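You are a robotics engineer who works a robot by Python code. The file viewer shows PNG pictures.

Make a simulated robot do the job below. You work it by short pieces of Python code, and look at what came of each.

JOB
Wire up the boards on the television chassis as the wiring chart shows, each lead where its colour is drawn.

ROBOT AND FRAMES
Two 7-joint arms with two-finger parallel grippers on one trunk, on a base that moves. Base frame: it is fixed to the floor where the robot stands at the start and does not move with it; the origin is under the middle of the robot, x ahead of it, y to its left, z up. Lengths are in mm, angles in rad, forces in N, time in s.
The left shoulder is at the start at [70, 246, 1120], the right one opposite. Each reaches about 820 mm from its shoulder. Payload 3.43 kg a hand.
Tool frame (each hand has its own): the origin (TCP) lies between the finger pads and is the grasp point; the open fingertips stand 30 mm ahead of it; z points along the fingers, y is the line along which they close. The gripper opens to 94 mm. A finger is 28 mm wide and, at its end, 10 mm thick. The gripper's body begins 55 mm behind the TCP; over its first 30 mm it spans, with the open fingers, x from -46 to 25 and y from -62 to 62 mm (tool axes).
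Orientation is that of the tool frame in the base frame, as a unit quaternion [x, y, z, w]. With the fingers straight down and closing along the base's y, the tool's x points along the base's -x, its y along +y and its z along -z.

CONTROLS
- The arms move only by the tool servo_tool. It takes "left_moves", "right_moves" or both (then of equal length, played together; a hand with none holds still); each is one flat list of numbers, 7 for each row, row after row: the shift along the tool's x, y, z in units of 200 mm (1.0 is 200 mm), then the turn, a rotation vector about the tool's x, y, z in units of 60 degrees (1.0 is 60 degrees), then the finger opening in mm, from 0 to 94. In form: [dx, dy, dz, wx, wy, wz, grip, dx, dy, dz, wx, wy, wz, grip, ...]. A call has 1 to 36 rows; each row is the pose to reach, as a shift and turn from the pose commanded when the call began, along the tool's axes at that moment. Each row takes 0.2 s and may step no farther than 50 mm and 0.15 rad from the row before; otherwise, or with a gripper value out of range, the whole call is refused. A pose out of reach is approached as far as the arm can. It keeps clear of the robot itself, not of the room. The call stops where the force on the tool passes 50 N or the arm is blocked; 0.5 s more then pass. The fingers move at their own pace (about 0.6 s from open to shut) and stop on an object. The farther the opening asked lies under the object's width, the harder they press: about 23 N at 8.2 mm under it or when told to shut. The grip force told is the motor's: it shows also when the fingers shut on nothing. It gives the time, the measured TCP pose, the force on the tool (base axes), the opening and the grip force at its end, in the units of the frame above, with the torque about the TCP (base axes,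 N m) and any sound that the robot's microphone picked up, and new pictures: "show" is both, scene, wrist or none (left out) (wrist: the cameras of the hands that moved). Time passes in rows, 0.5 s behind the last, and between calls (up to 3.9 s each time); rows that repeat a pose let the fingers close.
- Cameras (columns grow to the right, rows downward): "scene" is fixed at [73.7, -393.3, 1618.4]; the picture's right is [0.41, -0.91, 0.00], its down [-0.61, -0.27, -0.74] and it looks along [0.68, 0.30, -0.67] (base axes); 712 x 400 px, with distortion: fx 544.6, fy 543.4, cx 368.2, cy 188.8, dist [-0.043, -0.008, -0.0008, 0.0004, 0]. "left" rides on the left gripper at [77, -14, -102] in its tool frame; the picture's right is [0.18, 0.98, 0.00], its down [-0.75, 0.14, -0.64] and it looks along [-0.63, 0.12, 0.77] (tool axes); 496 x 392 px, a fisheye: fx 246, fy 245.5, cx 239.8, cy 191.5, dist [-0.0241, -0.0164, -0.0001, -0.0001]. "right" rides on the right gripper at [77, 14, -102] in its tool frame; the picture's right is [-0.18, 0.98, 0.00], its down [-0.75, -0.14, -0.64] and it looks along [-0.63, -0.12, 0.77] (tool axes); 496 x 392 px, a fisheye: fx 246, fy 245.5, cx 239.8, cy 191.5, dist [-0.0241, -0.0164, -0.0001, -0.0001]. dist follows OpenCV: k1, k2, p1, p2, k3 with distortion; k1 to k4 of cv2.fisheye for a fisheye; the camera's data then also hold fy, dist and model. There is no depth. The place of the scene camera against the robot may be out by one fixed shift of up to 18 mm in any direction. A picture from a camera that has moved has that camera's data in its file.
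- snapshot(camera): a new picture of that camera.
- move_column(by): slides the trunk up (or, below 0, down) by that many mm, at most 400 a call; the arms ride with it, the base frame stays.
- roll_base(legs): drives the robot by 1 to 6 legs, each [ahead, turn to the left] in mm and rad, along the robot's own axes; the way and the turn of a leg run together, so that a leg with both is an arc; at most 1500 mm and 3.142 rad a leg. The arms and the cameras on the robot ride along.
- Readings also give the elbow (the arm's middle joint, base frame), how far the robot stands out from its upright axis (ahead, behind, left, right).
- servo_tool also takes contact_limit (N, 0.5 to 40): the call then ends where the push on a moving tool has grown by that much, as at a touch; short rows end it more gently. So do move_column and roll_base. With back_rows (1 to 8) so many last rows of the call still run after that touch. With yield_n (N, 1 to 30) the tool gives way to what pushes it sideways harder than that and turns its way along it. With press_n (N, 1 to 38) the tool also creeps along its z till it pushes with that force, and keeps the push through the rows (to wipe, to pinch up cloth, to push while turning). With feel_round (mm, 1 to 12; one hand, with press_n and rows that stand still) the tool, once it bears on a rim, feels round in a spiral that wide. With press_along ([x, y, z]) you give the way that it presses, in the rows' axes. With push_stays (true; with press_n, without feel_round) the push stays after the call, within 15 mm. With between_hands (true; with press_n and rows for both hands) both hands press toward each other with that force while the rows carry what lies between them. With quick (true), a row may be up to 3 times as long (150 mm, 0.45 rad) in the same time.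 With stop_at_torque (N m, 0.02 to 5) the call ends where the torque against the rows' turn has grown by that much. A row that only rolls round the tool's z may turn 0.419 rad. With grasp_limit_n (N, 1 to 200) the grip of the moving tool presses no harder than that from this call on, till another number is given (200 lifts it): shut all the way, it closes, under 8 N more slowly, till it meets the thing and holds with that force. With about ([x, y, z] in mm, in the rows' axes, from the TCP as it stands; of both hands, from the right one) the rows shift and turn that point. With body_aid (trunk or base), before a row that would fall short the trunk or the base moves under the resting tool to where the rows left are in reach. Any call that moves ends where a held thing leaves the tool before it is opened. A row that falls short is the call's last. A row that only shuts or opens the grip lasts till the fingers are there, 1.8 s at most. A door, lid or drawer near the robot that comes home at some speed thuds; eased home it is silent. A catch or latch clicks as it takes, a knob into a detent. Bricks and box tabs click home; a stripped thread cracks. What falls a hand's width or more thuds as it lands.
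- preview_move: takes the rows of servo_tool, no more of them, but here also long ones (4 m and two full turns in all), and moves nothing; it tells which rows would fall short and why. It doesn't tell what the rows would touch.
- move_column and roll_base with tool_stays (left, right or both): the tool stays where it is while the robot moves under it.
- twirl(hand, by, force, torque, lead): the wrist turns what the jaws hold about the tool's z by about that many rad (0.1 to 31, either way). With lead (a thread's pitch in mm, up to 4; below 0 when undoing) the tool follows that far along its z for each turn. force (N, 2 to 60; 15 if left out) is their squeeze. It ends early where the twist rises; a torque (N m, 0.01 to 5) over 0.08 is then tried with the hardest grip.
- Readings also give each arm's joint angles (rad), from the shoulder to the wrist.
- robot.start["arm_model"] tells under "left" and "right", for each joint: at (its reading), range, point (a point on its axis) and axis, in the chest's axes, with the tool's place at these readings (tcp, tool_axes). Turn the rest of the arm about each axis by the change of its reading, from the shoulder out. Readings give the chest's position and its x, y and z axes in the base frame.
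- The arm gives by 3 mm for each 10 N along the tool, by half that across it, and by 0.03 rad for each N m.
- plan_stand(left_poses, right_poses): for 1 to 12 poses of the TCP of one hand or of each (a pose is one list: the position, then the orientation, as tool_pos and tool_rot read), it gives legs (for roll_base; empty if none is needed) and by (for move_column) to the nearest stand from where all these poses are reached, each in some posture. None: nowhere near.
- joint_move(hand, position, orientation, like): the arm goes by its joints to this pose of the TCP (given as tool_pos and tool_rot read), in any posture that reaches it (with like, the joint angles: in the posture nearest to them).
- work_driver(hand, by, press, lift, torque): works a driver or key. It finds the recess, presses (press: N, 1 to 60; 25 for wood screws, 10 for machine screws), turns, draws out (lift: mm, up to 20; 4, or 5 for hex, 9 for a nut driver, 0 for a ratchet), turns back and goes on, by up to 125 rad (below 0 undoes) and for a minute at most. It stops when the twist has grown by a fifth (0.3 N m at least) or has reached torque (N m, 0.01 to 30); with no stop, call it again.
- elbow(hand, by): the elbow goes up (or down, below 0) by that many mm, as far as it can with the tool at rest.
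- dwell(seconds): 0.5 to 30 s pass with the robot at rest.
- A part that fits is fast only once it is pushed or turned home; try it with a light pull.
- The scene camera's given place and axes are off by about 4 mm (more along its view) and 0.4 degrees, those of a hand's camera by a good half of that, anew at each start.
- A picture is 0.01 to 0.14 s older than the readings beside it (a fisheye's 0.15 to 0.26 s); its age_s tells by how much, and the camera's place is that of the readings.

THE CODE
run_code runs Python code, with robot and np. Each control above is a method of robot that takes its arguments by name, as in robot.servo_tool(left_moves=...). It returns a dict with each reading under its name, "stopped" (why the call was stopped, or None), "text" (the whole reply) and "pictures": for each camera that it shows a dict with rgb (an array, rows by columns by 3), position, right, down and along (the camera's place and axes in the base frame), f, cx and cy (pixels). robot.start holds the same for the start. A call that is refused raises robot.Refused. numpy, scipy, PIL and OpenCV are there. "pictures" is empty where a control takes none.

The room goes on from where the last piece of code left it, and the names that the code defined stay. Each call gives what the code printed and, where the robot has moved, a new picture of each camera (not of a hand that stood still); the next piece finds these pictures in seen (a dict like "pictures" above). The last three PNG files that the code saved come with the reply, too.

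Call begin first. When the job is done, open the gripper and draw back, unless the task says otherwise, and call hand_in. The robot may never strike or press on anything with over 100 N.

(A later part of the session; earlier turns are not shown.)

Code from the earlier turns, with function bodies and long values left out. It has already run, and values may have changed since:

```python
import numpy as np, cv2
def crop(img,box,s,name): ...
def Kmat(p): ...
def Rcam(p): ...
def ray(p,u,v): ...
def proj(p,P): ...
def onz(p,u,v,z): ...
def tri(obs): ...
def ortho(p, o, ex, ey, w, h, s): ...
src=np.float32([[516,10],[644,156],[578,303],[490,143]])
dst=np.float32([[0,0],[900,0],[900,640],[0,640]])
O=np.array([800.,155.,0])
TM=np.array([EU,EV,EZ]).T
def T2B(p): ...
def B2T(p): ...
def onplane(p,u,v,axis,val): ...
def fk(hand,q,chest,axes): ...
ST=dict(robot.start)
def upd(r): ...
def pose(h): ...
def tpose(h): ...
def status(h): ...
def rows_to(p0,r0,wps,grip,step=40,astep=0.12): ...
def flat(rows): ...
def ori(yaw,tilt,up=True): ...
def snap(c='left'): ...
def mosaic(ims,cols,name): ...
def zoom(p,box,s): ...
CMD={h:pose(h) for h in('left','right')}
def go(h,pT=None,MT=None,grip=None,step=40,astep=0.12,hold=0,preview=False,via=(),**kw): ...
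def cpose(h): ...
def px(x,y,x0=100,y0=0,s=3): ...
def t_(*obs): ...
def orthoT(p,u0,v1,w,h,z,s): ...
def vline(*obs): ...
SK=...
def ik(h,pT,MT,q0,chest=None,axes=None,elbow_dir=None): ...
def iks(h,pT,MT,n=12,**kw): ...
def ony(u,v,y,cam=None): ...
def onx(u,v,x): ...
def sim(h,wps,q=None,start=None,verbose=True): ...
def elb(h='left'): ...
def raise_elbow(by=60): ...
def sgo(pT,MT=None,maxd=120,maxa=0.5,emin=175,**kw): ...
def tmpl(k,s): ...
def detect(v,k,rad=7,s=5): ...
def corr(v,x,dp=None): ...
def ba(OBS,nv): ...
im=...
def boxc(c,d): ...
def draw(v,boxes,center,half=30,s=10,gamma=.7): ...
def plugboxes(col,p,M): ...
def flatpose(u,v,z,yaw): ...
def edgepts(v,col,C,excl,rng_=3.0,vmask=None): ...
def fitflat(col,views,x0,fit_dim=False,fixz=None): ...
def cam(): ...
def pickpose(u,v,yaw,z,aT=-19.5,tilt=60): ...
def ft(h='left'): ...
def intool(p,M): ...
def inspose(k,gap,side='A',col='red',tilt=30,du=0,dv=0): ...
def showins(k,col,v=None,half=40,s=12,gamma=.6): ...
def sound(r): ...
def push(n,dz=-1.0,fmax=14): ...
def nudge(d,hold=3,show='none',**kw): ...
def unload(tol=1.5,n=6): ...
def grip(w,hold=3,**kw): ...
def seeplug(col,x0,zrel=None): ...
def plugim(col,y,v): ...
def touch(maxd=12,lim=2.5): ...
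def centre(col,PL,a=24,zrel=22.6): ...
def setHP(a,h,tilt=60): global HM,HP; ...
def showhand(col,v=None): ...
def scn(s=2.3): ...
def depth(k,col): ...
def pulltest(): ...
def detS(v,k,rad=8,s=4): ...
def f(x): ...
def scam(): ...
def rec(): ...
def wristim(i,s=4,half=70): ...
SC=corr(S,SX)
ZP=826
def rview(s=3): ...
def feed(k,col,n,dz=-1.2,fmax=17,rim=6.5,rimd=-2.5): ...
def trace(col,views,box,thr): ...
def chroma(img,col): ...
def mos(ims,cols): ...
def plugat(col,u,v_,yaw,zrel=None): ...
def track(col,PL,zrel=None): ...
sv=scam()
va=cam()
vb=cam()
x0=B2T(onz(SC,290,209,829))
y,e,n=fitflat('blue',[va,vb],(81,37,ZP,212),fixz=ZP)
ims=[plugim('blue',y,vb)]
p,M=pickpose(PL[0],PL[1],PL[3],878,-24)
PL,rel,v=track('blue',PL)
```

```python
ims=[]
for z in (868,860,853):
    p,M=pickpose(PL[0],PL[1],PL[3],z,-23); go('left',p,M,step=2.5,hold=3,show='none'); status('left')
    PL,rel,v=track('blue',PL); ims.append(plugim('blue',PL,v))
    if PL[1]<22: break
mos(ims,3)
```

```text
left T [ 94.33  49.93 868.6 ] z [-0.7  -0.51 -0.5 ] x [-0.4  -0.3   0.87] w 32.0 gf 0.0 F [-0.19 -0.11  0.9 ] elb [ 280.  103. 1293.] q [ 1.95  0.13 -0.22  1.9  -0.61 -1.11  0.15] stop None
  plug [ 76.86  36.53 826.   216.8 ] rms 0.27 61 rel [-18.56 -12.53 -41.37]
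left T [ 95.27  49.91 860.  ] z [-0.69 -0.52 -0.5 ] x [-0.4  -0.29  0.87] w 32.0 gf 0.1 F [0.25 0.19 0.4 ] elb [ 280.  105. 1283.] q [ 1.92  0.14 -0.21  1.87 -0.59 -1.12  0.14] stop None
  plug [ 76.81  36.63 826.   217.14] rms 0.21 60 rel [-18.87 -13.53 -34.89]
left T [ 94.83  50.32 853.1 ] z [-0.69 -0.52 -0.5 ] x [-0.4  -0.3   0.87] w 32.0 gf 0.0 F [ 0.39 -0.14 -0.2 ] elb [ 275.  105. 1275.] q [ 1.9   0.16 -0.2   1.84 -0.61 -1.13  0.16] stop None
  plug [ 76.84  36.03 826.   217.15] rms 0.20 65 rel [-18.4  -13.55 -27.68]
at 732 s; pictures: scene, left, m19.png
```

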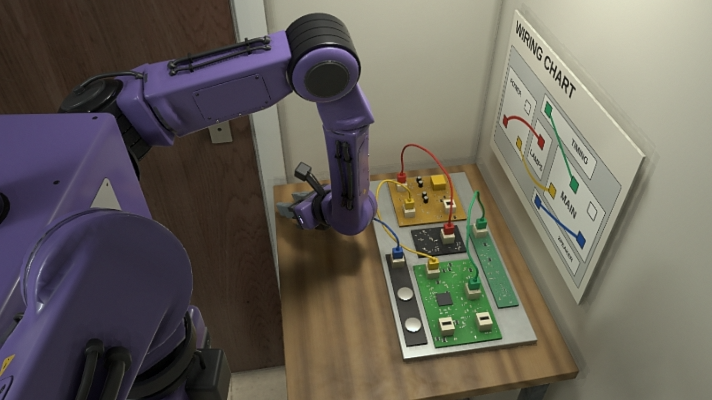

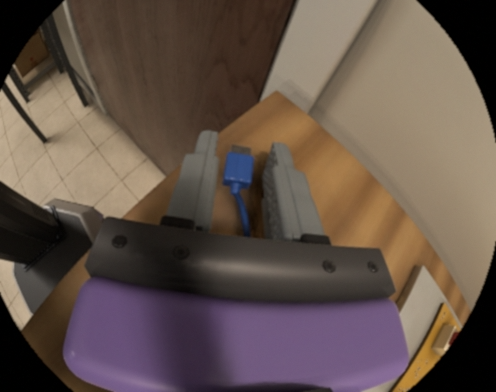

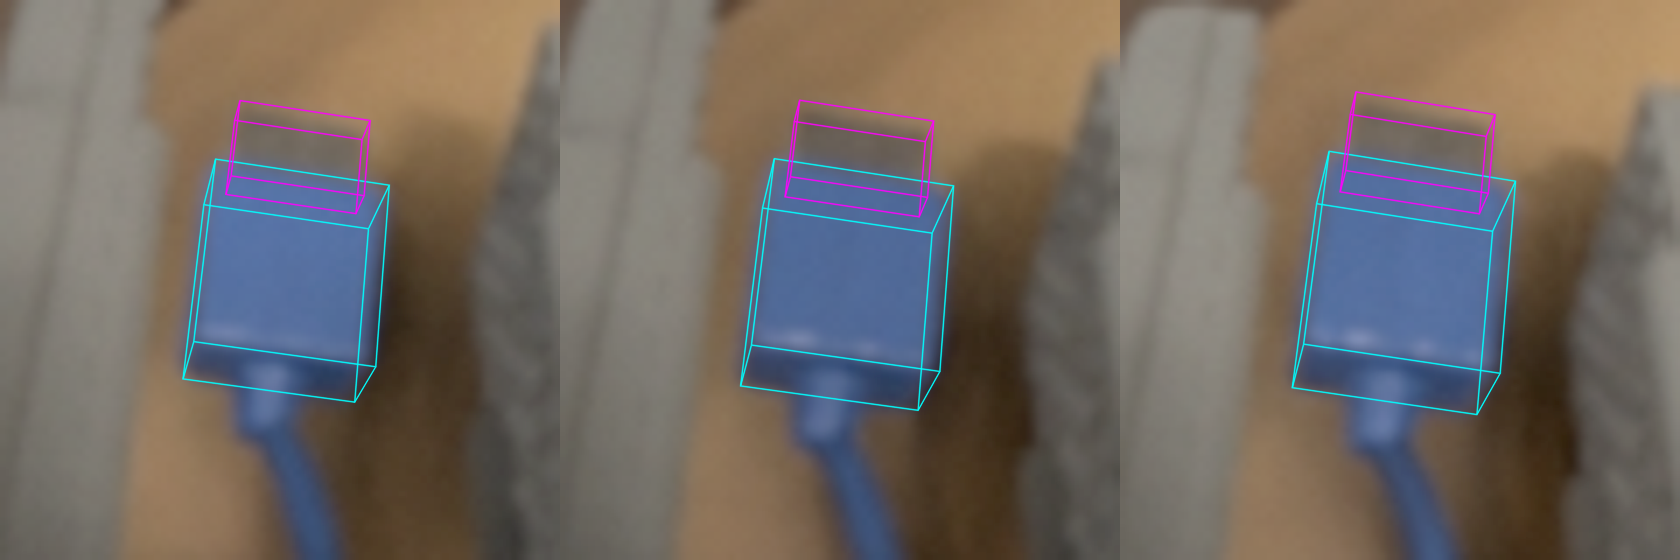

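```python
touch()
PL,rel,v=centre('blue',PL,24,22.6); status('left'); ims=[plugim('blue',PL,v)]
nudge([0,0,0.4]); grip(0,4); setHP(23,22.4); ims.append(showhand('blue'))
nudge([10,6,35],hold=1,step=10); status('left'); ims.append(showhand('blue'))
mos(ims,3)
pg,Mg=inspose('bluR',35,col='blue',dv=-8); print(pg)
path=[([180,75,930],ori(240,35,True)),([295,90,945],ori(280,12,True)),([395,145,945],ori(145,3,False)),([445,215,940],ori(170,18,False)),(pg,Mg)]
sim('left',path)
```

```text
stopped: stopped in row 8 (left hand): the force on the tool changed by as much as was asked; the c
  touch True 847.5 F [ 0.39 -0.5   7.6 ] T [-0.06  0.13  0.06] lever [-17.49  -7.36]
  after [ 95.79  51.24 847.4 ] [-0.45  0.41 -0.2 ]
  plug [ 75.34  35.96 825.58 217.  ] rms 0.21 67 rel [-18.71 -14.52 -22.6 ]
  shift [ 0.45 -0.07]
left T [ 95.79  51.24 847.4 ] z [-0.69 -0.52 -0.5 ] x [-0.4  -0.3   0.87] w 32.0 gf 0.0 F [-0.45  0.41 -0.2 ] elb [ 278.  106. 1274.] q [ 1.88  0.16 -0.2   1.83 -0.6  -1.12  0.16] stop None
grip 17.0 23.4 [-0.64  1.02  0.2 ]
left T [103.73  56.9  882.6 ] z [-0.69 -0.52 -0.5 ] x [-0.4  -0.3   0.86] w 17.0 gf 22.9 F [-0.08 -0.31  0.  ] elb [ 284.   96. 1304.] q [ 2.    0.13 -0.2   1.91 -0.56 -1.17  0.14] stop None
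[448.97 266.81 930.81]
  sim [180.  75. 930.] q [ 2.4   0.31 -0.17  2.06 -0.34 -1.06  0.15] elb [ 224.   40. 1395.] wr [ 235.  169. 1086.] cam [ 190.   64. 1058.]
  sim [295.  90. 945.] q [ 2.6   0.23 -0.07  2.28 -0.11 -0.6   0.55] elb [ 243.    1. 1438.] wr [ 288.  129. 1131.] cam [ 318.   40. 1061.]
  sim [395. 145. 945.] q [ 2.57 -0.24  0.13  2.17  0.33 -0.43  1.25] elb [ 383.  -14. 1433.] wr [ 403.  139. 1135.] cam [ 470.  110. 1043.]
  sim [445. 215. 940.] q [ 2.4  -0.68 -0.03  1.74  0.55 -0.82  1.93] elb [ 492.  -32. 1359.] wr [ 503.  205. 1121.] cam [ 550.  211. 1013.]
  sim [448.97 266.81 930.81] q [ 2.08 -0.74 -0.29  1.34  0.52 -1.18  2.34] elb [ 502.   -1. 1295.] wr [ 544.  266. 1095.] cam [567. 280. 981.]
  min lim -0.34 elb_u 224 wr_u 235 cam_u 156 q6 0.42 err 0.0
at 740 s; pictures: scene, left, m20.png
```

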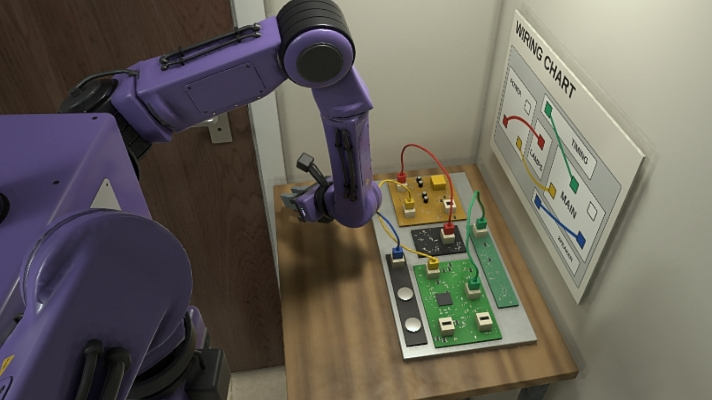

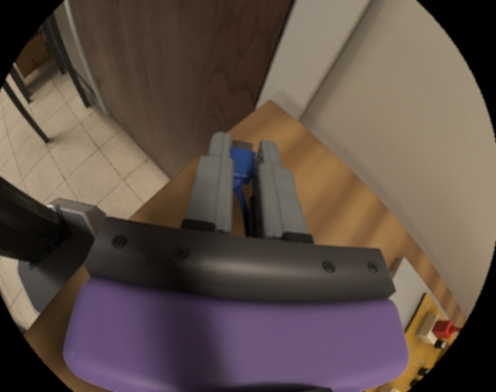

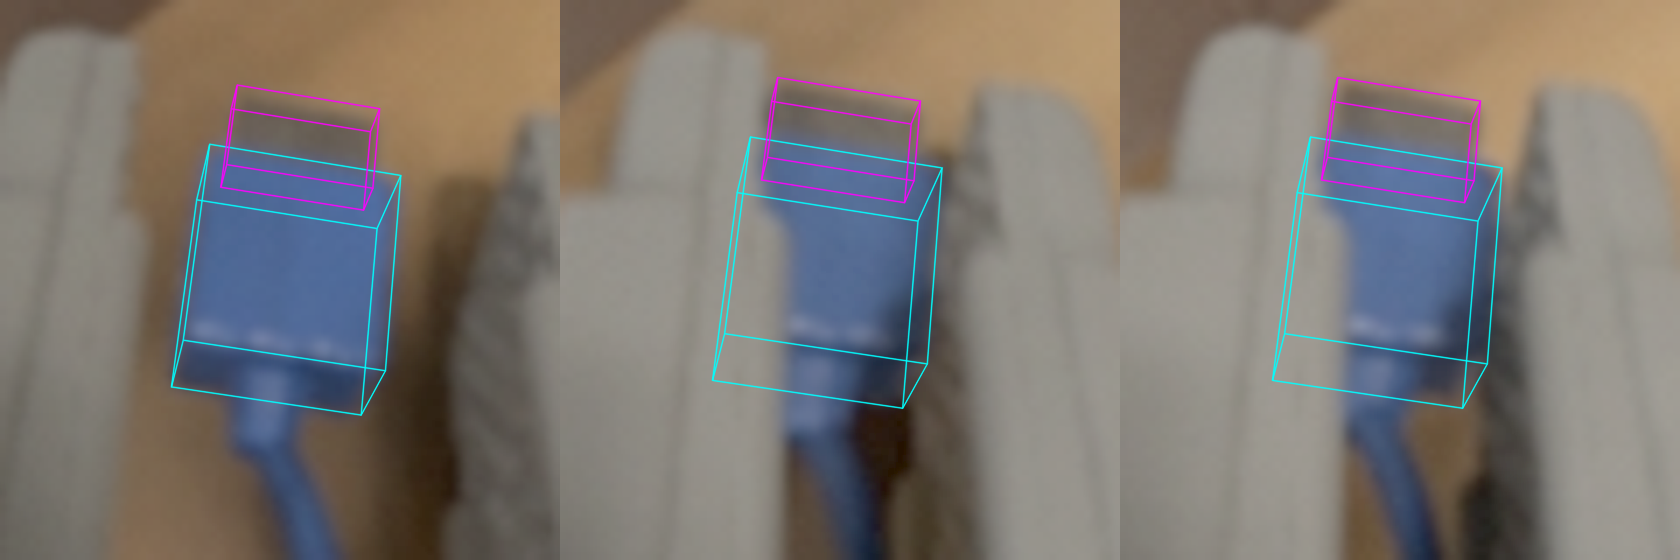

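```python
setHP(23.4,22.4); ims=[]
for p,M in path:
    if elb()[0]>385: raise_elbow(30)
    sgo(p,M,maxa=0.25,maxd=70,step=12,astep=.07); status('left'); ims.append(scn())
ims+=[showhand('blue')]; mos(ims,3)
```

```text
left T [179.59  74.57 931.  ] z [-0.28 -0.5  -0.82] x [-0.41 -0.71  0.57] w 17.0 gf 23.5 F [ 0.17 -0.83  0.2 ] elb [ 225.   41. 1396.] q [ 2.4   0.31 -0.17  2.06 -0.34 -1.06  0.14] stop None
left T [294.81  89.2  945.3 ] z [ 0.04 -0.2  -0.98] x [ 0.17 -0.96  0.21] w 17.0 gf 22.6 F [ 0.19 -0.25 -0.2 ] elb [ 243.    4. 1440.] q [ 2.6   0.24 -0.07  2.28 -0.11 -0.59  0.54] stop None
left T [394.49 145.78 944.3 ] z [-0.04  0.03 -1.  ] x [ 0.82 -0.57 -0.05] w 16.7 gf 22.6 F [-0.61 -0.56 -0.2 ] elb [ 382.  -13. 1433.] q [ 2.57 -0.24  0.12  2.17  0.34 -0.42  1.23] stop None
left T [445.32 215.87 940.  ] z [-0.3   0.05 -0.95] x [ 0.94 -0.17 -0.31] w 17.4 gf 23.0 F [-0.83  0.55  0.1 ] elb [ 389.   32. 1384.] q [ 2.33 -0.22  0.29  1.73 -0.3  -0.88  2.56] stop None
  elbow [ 389.   32. 1384.] -> [ 389.   32. 1384.]
left T [448.15 267.24 929.6 ] z [-0.5   0.01 -0.87] x [ 0.87 -0.01 -0.5 ] w 17.4 gf 22.4 F [ 0.39 -0.86 -0.5 ] elb [ 416.   56. 1325.] q [ 2.09 -0.32  0.21  1.34 -0.2  -1.26  2.79] stop None
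at 760 s; pictures: scene, left, m21.png
```

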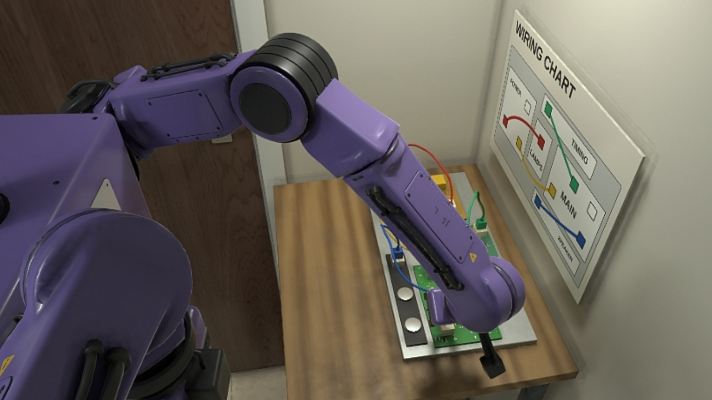

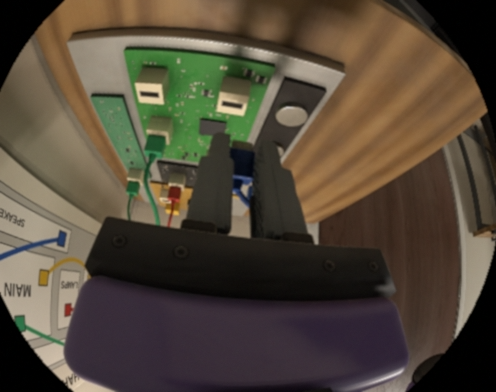

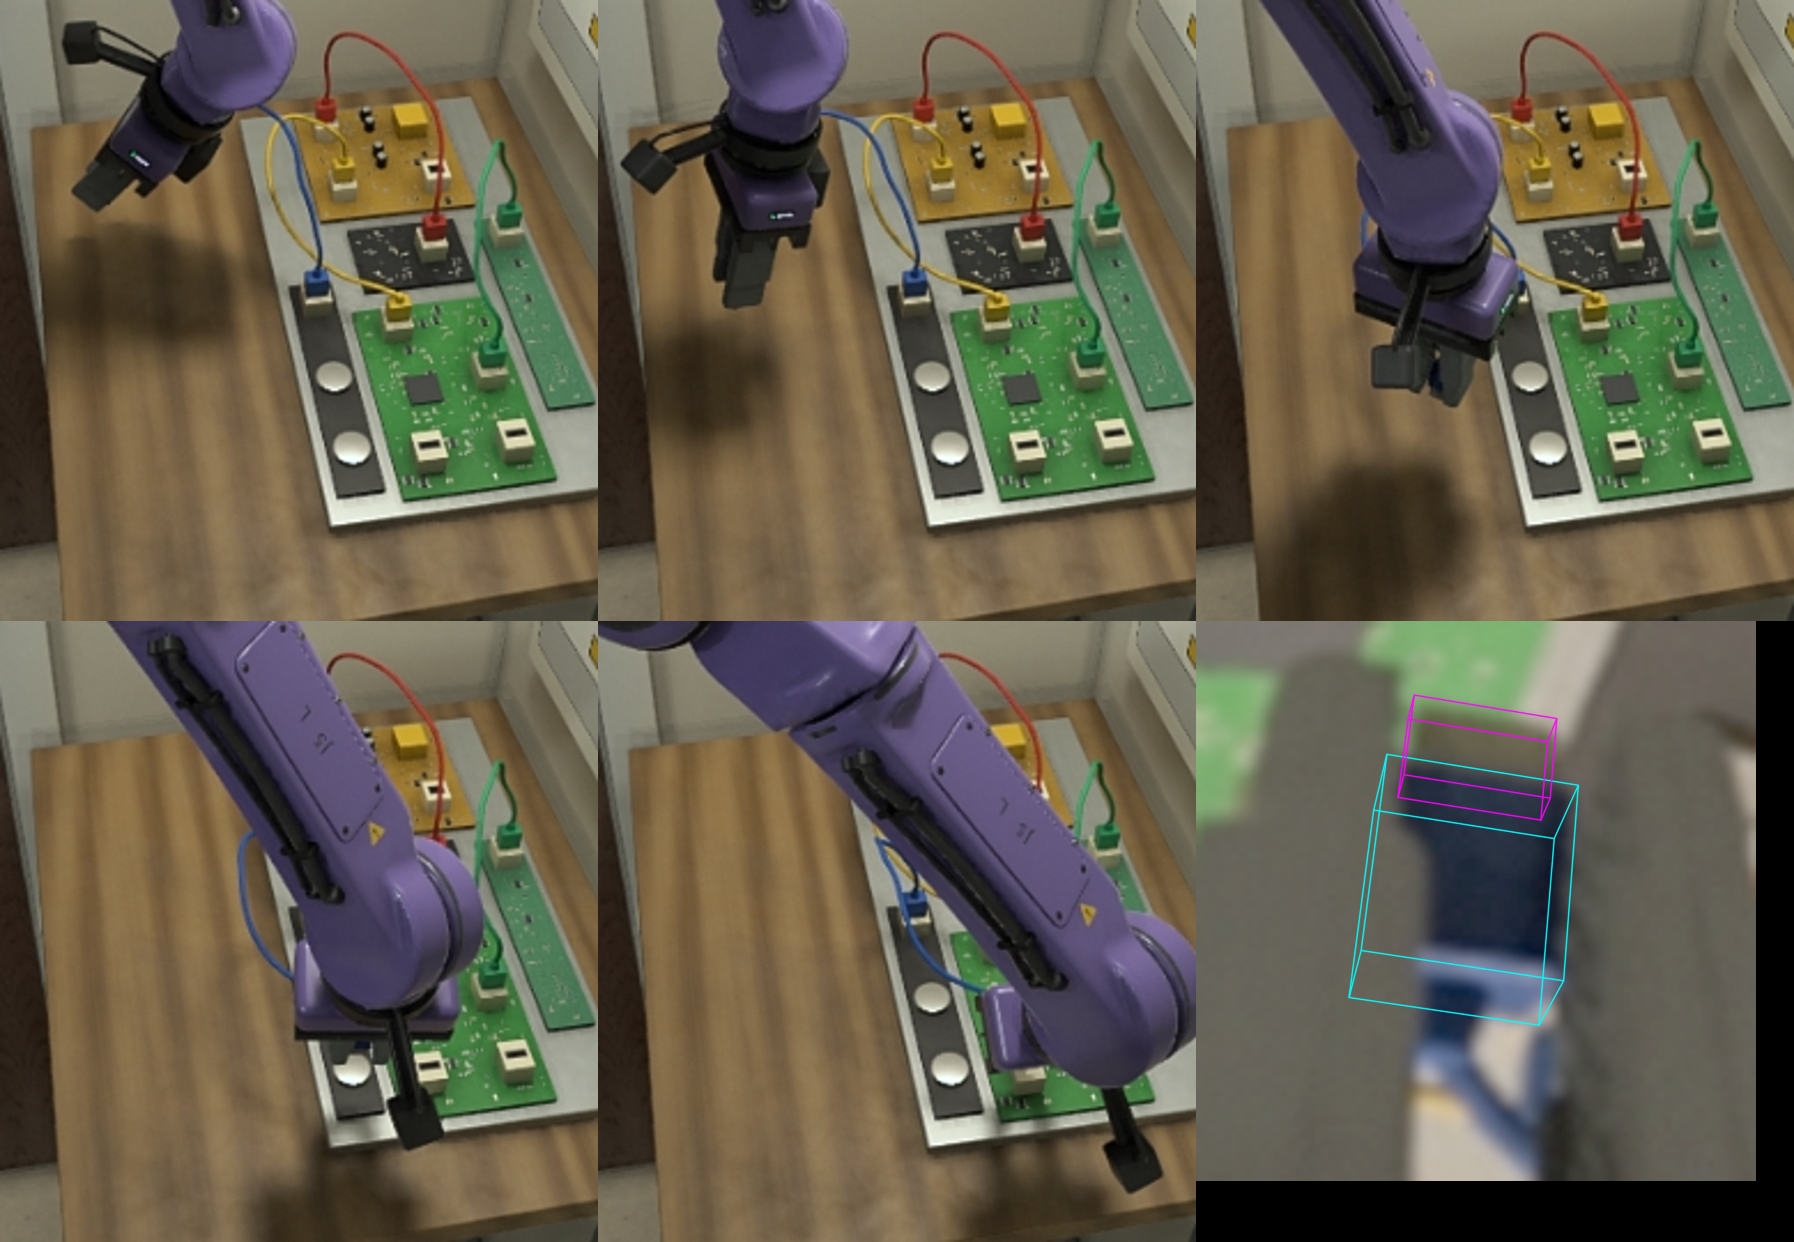

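```python
setHP(23.0,22.4)
p,M=inspose('bluR',15,col='blue'); go('left',p,M,step=5,hold=2,show='none'); print(depth('bluR','blue'))
p,M=inspose('bluR',4,col='blue'); go('left',p,M,step=3,hold=3,show='none'); print(depth('bluR','blue')); status('left')
mos(showins('bluR','blue',s=10),2)
```

```text
[ 2.01  0.2  14.36]
[-1.39 -0.05  1.53]
left T [447.84 274.76 897.2 ] z [-0.51  0.01 -0.86] x [ 0.86 -0.01 -0.51] w 17.4 gf 23.1 F [0.16 0.61 0.4 ] elb [ 422.   68. 1299.] q [ 1.99 -0.33  0.16  1.25 -0.21 -1.25  2.78] stop None
at 763 s; pictures: scene, left, m22.png
```

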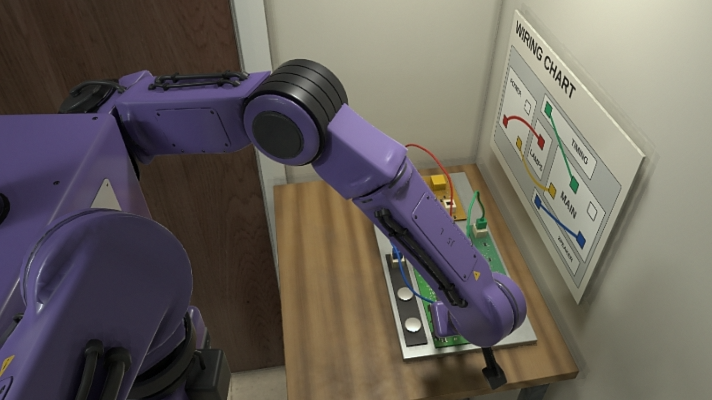

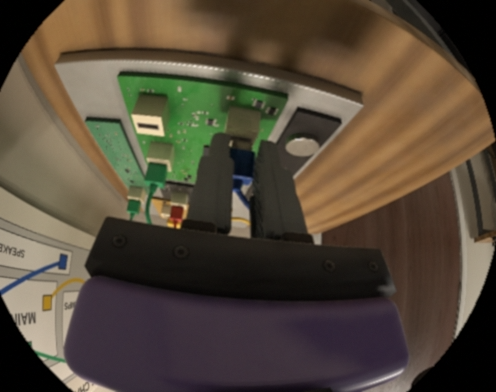

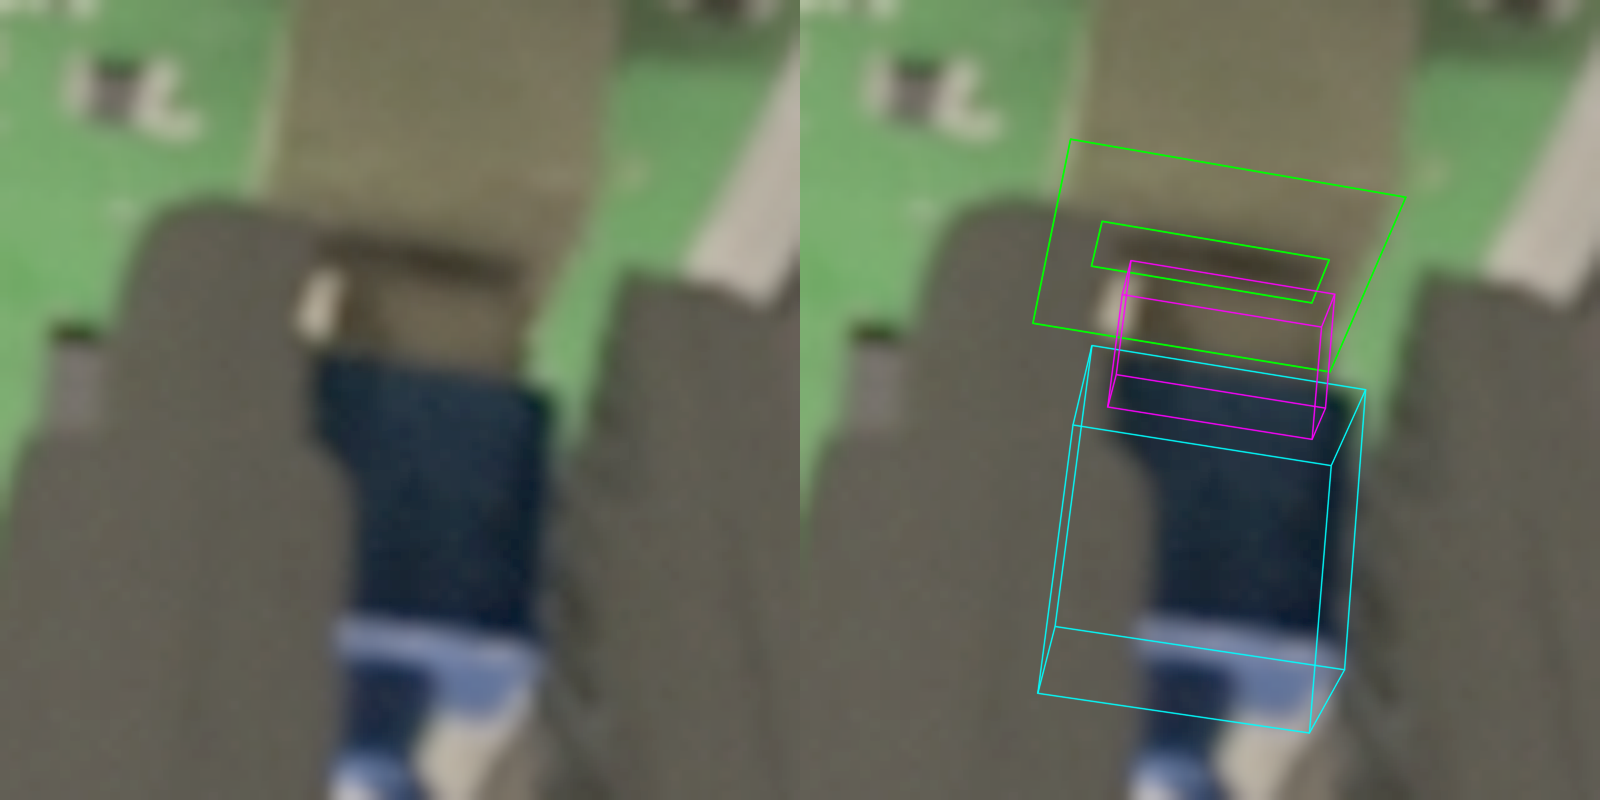

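```python
nudge([0,1.1,0])
print(feed('bluR','blue',26,rim=8,rimd=-1.0))
mos(showins('bluR','blue',s=8),2)
```

```text
tip [-0.56  0.84  2.53] F [-0.28  1.03  0.2 ] lever 6 []
tip [-0.36 -0.49  1.53] F [ 0.8   0.31 -1.2 ] lever 3 []
tip [ 0.27  0.65 -0.47] F [-0.25  0.17  0.1 ] lever 50 []
tip [-0.83  0.42 -1.07] F [ 0.31 -0.8   1.  ] lever 39 []
tip [-0.99  0.48 -1.39] F [-0.69 -0.14  1.4 ] lever 36 []
tip [-1.18  0.   -0.89] F [-0.78 -0.09  2.7 ] lever 50 []
tip [-1.13  0.09 -1.29] F [-1.28 -0.12  4.5 ] lever 36 []
tip [-1.09  1.   -3.34] F [ 0.06 -0.28  6.6 ] lever 26 []
tip [-0.83  1.39 -2.04] F [-0.14 -0.75  6.7 ] lever 33 []
tip [-0.78  1.47 -2.34] F [-0.69 -0.5   8.1 ] lever 27 []
tip [-1.2   0.89 -3.8 ] F [-1.39  0.44  8.5 ] lever 28 []
tip [-2.21  0.35 -4.7 ] F [-0.44 -1.39 12.6 ] lever 23 []
tip [-1.21  1.13 -6.5 ] F [-2.86 -0.51  8.6 ] lever 30 []
tip [-2.24  1.43 -7.31] F [-0.8   0.05  8.4 ] lever 30 ['heard: snap']
tip [-2.24  1.43 -7.61] F [-0.7   0.58 10.6 ] lever 22 []
tip [-2.08  1.33 -7.76] F [-0.77 -0.81 14.4 ] lever 19 []
tip [-2.23  1.38 -7.73] F [-1.41 -0.86 15.8 ] lever 25 []
tip [-2.11  1.96 -9.48] F [-2.08 -0.06 18.  ] lever 22 []
True
at 780 s; pictures: scene, left, m23.png
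```

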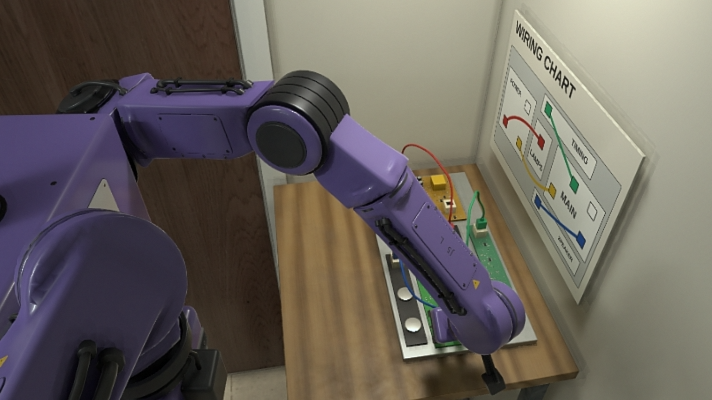

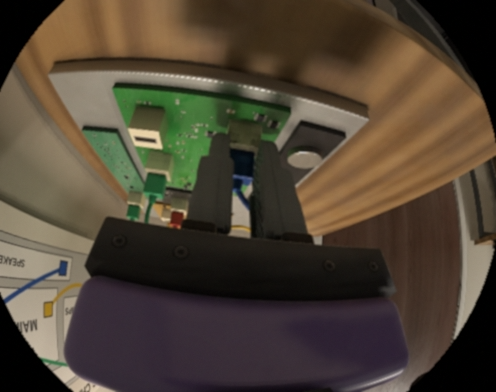

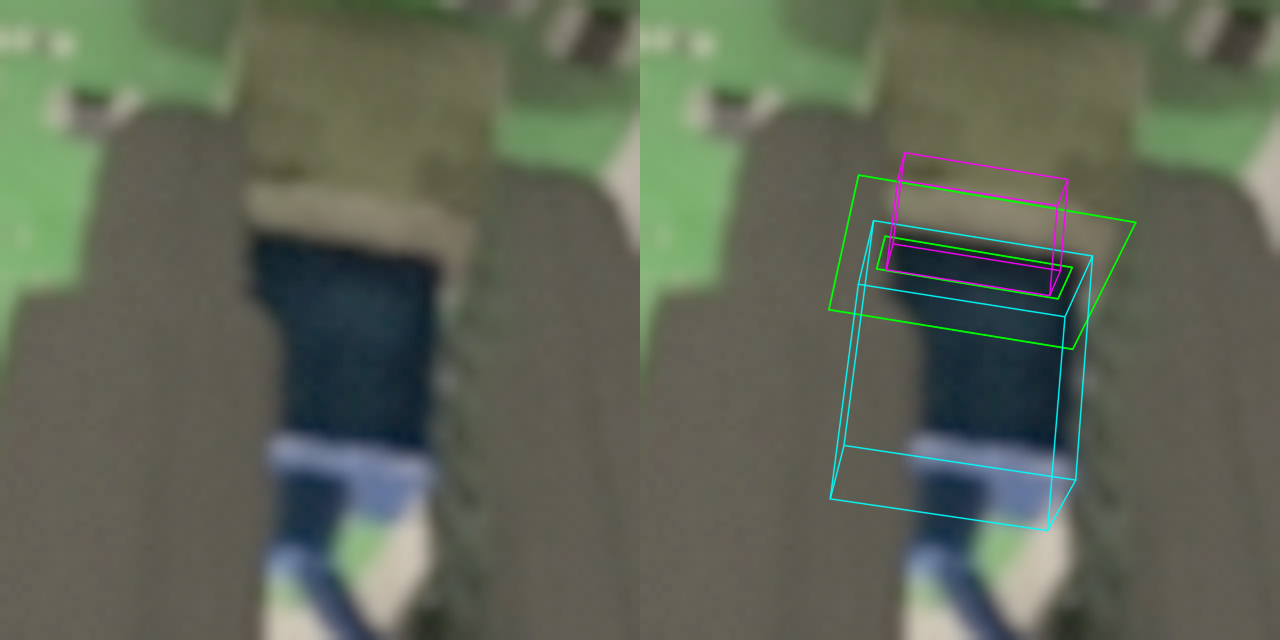

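```python
pulltest(); grip(32); CMD['left']=pose('left')
ims=showins('bluR','blue',s=7)[:1]
nudge([32,0,22],hold=1,step=8); nudge([20,-10,55],hold=0,step=15); print(ft()[0])
sgo([500,150,1000],ori(150,10,False),maxa=.25); sgo([430,95,985],ori(95,5,False),maxa=.3,grip=90); status('left')
sgo([370,125,905],ori(90,18,False),maxa=.2,maxd=60,hold=3); status('left'); F1=cam()
sgo([200,125,905],ori(90,18,False),maxa=.2,maxd=60,hold=3); status('left'); F2=cam()
fl=lambda im: np.ascontiguousarray(im[::-1,::-1])
mos([fl(zoom(w,(90,90,410,250),5)) for w in(F1,F2)],1); mos(ims,1)
```

```text
unloaded [448.48 275.18 887.2 ] [1.88 0.31 0.2 ]
pull [ 1.42 -1.66 -3.8 ] dz 0.0 []
grip 32.1 0.1 [ 0.19  0.11 -0.1 ]
[-0.47  0.55 -0.2 ]
left T [428.94  94.92 986.4 ] z [-0.01  0.09 -1.  ] x [ 0.09 -0.99 -0.09] w 90.3 gf 0.0 F [ 0.14 -0.33  1.  ] elb [ 215.   11. 1423.] q [ 2.54  0.39  0.53  2.36 -1.   -0.8   1.79] stop None
left T [368.99 124.65 906.4 ] z [ 0.    0.31 -0.95] x [-0.   -0.95 -0.31] w 90.3 gf 0.0 F [ 0.69 -0.22 -1.1 ] elb [ 213.   48. 1384.] q [ 2.35  0.39  0.28  2.39 -2.   -0.67  2.33] stop None
  elbow [ 167.   26. 1384.] -> [ 243.   30. 1409.]
  elbow [ 172.   10. 1406.] -> [ 192.   14. 1409.]
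left T [200.11 125.86 905.5 ] z [ 0.    0.31 -0.95] x [-0.   -0.95 -0.31] w 90.3 gf 0.1 F [-0.39  0.5  -0.4 ] elb [ 143.  -15. 1408.] q [ 2.63  0.57 -0.37  2.38 -2.61 -0.29  2.23] stop None
at 804 s; pictures: scene, left, m24.png, m25.png
```

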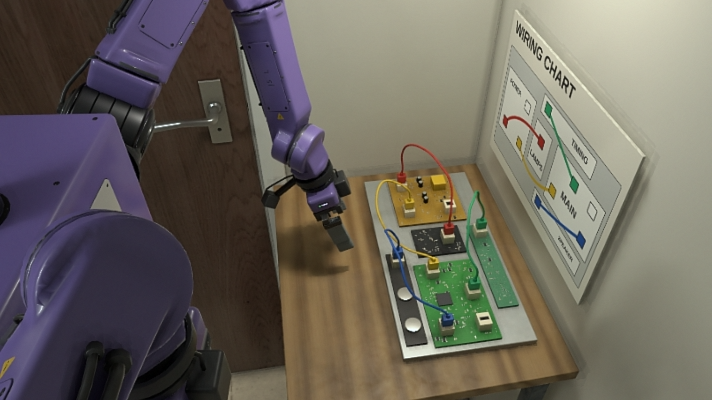

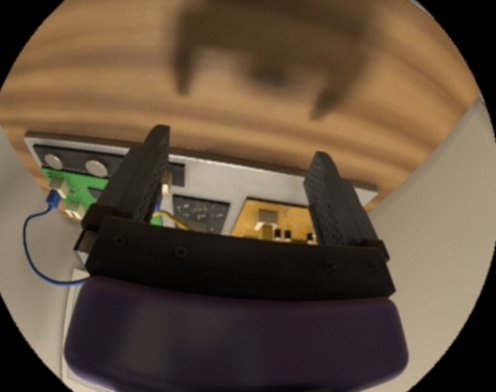

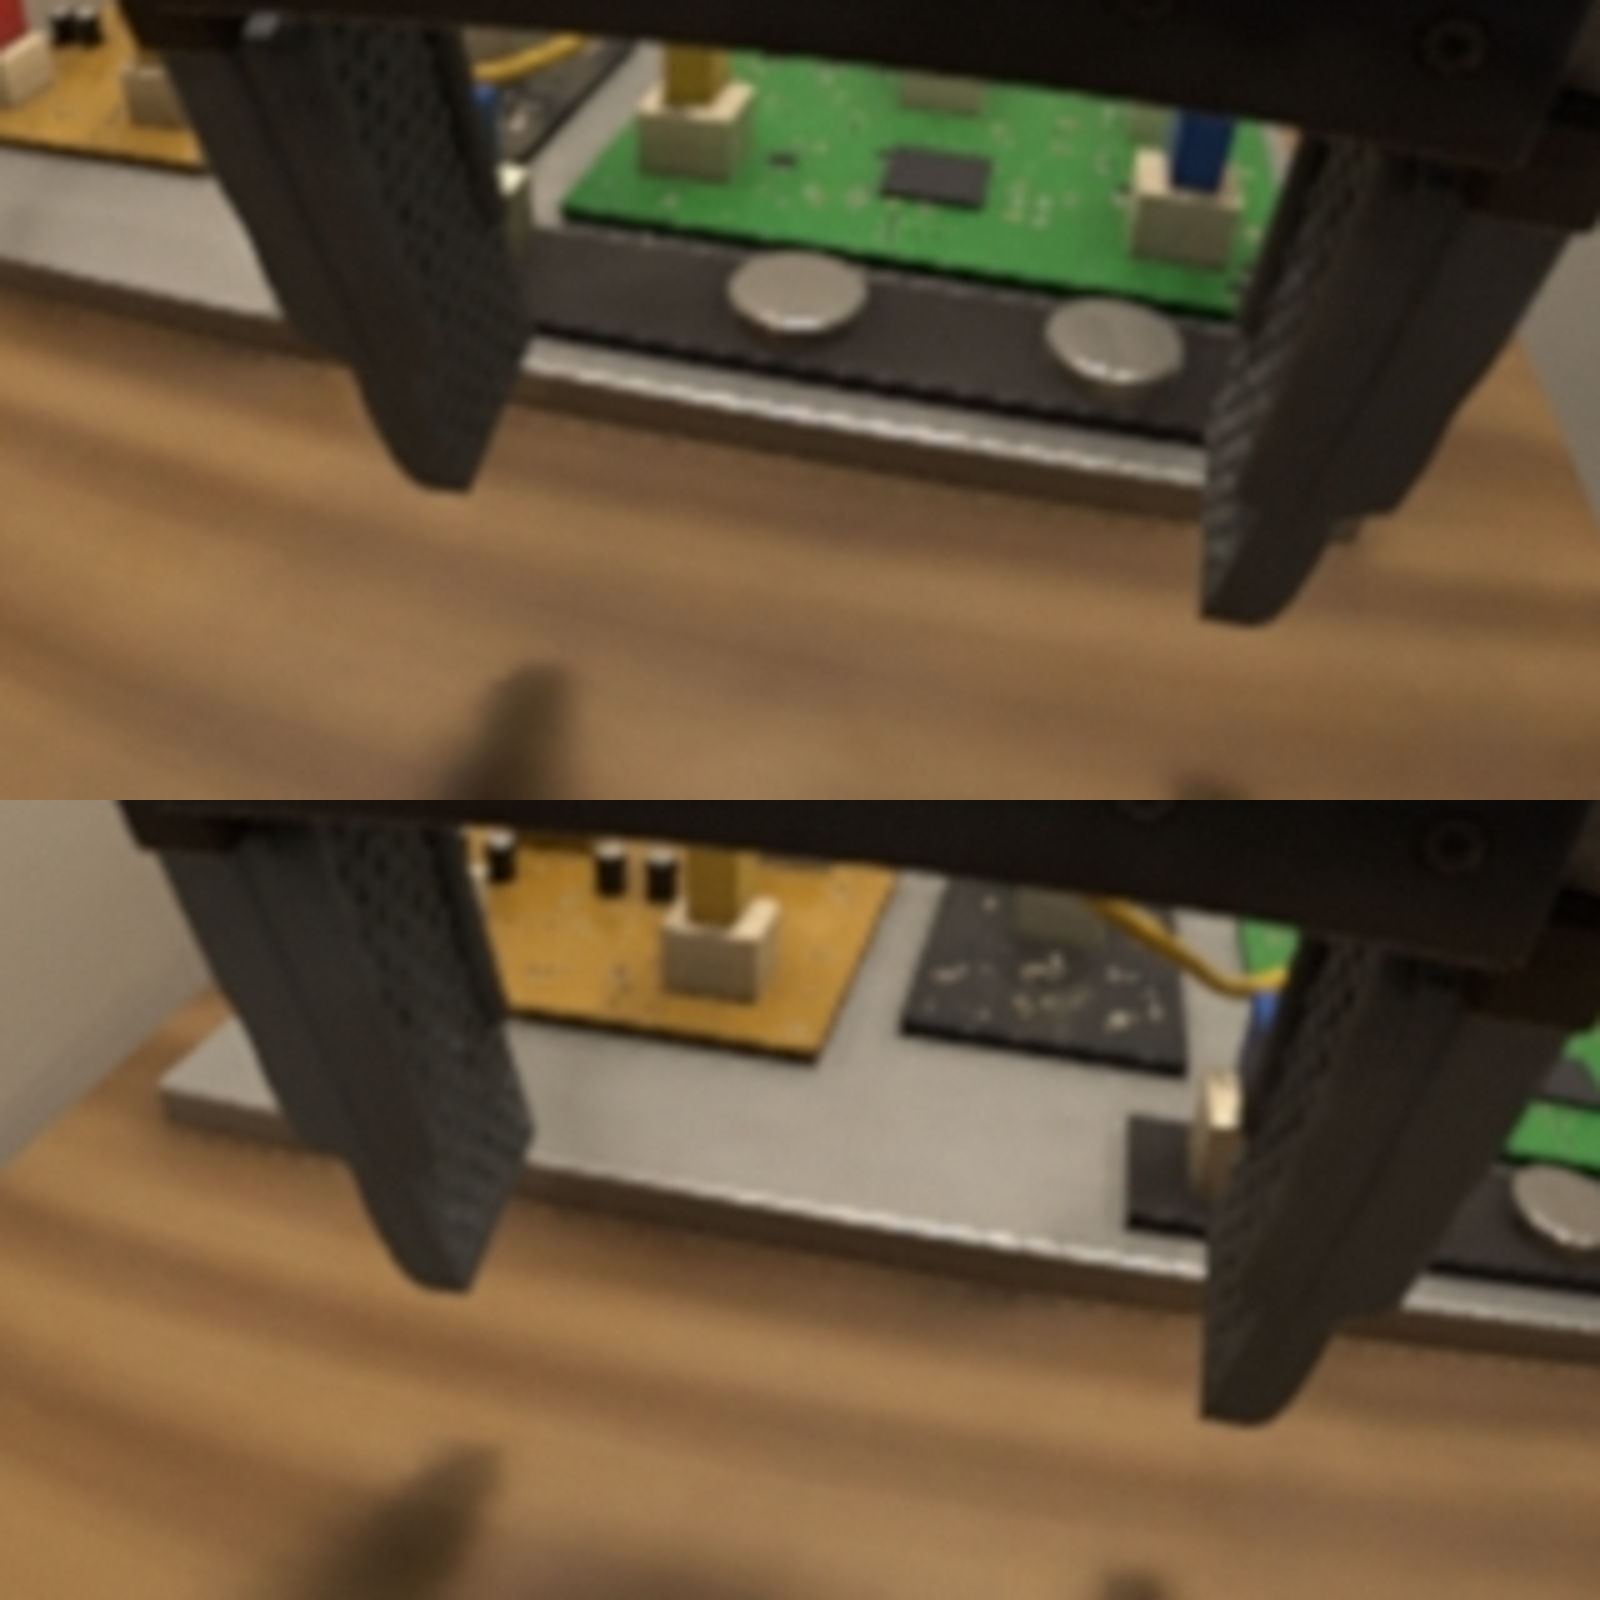

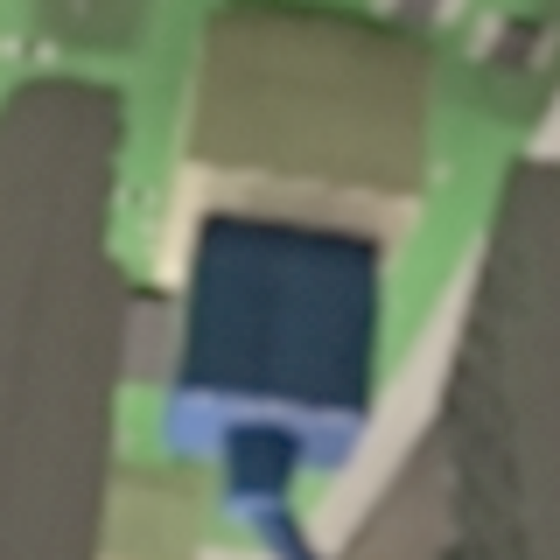

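```python
sgo([170,120,960],ori(90,15,False),maxa=.2,maxd=60,hold=3,emin=150); status('left'); F3=cam()
sgo([290,120,965],ori(90,15,False),maxa=.2,maxd=60,hold=3,emin=150); status('left'); F4=cam()
sgo([330,70,1020],ori(90,0,False),maxa=.2,maxd=60,hold=2,grip=94,emin=150); status('left')
upd(robot.dwell(seconds=3)); print(sound(ST))
sv=scam()
mos([fl(zoom(w,(110,150,380,250),6)) for w in(F3,F4)],1)
im=zoom(sv,(350,130,550,370),5).copy()
for k in('redL','redR','yelL','yelR','grnL','grnR','bluL','bluR'):
    uv=(proj(sv,boxc(SK[k]+[0,0,10],(11,18,20))@TM.T+O)-[350,130]+.5)*5
    for i in range(8):
        if i%2: cv2.circle(im,tuple(int(a) for a in uv[i]),2,(255,255,255),-1)
chart=cv2.warpPerspective(np.asarray(sv['rgb']),cv2.getPerspectiveTransform(src,dst),(900,640),flags=cv2.INTER_CUBIC)
mos([im,chart],2)
```

```text
elbow [ 143.  -15. 1408.] -> [ 158.   -8. 1413.]
left T [169.14 120.93 961.2 ] z [ 0.    0.26 -0.97] x [ 0.01 -0.97 -0.26] w 90.3 gf 0.1 F [-0.25 -0.19 -0.5 ] elb [ 192.  -46. 1458.] q [ 2.8   0.35 -0.53  2.4  -2.8   0.04  2.3 ] stop None
left T [291.83 118.04 965.  ] z [-0.    0.26 -0.97] x [-0.   -0.97 -0.26] w 90.3 gf 0.1 F [ 0.72 -0.36  0.9 ] elb [ 284.  -36. 1469.] q [ 2.74  0.07 -0.11  2.5  -2.44 -0.05  2.47] stop None
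  resync None [-18.13  26.86 -26.5 ] 0.124
left T [311.87  96.86 993.5 ] z [-0.    0.12 -0.99] x [ 0.01 -0.99 -0.12] w 93.7 gf 0.0 F [-0.14  0.69 -0.6 ] elb [ 369.  -84. 1474.] q [ 2.85 -0.26 -0.09  2.51 -2.4   0.39  2.4 ] stop None
Traceback (most recent call last):
  File "code102", line 4, in <module>
    sgo([330,70,1020],ori(90,0,False),maxa=.2,maxd=60,hold=2,grip=94,emin=150); status('left')
    ~~~^^^^^^^^^^^^^^^^^^^^^^^^^^^^^^^^^^^^^^^^^^^^^^^^^^^^^^^^^^^^^^^^^^^^^^^
  File "code19", line 16, in sgo
    status('left'); raise RuntimeError('stopped or short: '+r['text'][:300])
                    ^^^^^^^^^^^^^^^^^^^^^^^^^^^^^^^^^^^^^^^^^^^^^^^^^^^^^^^^
RuntimeError: stopped or short: time: 812.5
left_tool_pos: [593.4, -97.9, 993.5]
left_tool_rot: [0.47, 0.881, -0.028, 0.055]
left_wrist_force: [0.5, -0.5, -0.6]
left_wrist_torque: [0.02, 0.0, -0.01]
left_width: 93.7
left_grasp_force: 0.0
left_joint angles: [2.855, -0.257, -0.086, 2.512, -2.4, 0.389, 2.405]
left_elbow: [445.9, 21.2
at 812 s; pictures: scene, left
```

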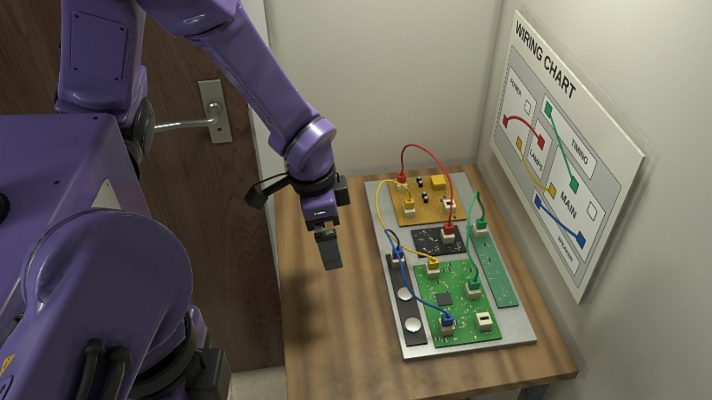

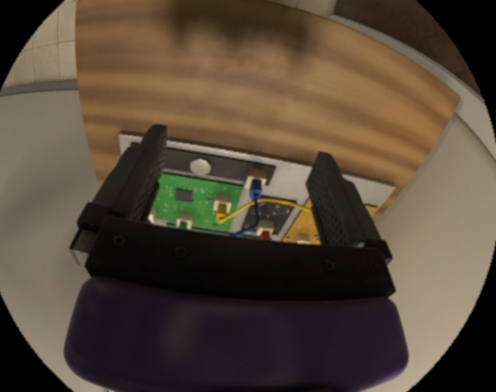

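```python
r=robot.move_column(by=45)
print(r['text'][:900])
from PIL import Image
s=robot.snapshot(camera='scene')
p=s['pictures']['scene'] if 'pictures' in s else s
im=Image.fromarray(np.asarray(p['rgb']).astype('uint8'))
im.resize((1424,800),Image.LANCZOS).save('final_scene.png')
try:
    mos([fl(zoom(w,(110,150,380,250),6)) for w in(F3,F4)],1)
except Exception as e:
    print('err',e)
```

```text
time: 813.6
left_tool_pos: [592.9, -96.7, 1037.4]
left_tool_rot: [0.47, 0.881, -0.029, 0.055]
left_wrist_force: [-0.2, -0.5, 0.1]
left_wrist_torque: [0.02, 0.02, -0.04]
left_width: 93.7
left_grasp_force: 0.0
left_joint angles: [2.85, -0.255, -0.086, 2.51, -2.393, 0.387, 2.402]
left_elbow: [445.2, 16.9, 1519.8]
right_tool_pos: [185.2, -189.1, 1241.1]
right_tool_rot: [0.536, 0.844, 0.0, 0.0]
right_wrist_force: [0.0, 0.2, 0.6]
right_wrist_torque: [-0.02, 0.04, 0.01]
right_width: 94.1
right_grasp_force: 0.2
right_joint angles: [2.396, 1.011, 1.503, 2.45, 1.674, 2.004, -2.354]
right_elbow: [-137.2, -276.7, 1388.8]
trunk travel left (down, up): [-839.0, 1.0]
robot x, y, heading: [208.7, 104.9, -1.134]
stands out: [386.0, 272.0, 325.0, 540.0]
chest position: [210.4, 104.6, 1259.1]
chest axes: [[0.4247, -0.9053, -0.0004], [0.9053, 0.4247, -0.0001], [0.0002, -0.0003, 1.0]]
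at 814 s; pictures: scene, right, left, final_scene.png, m26.png
```

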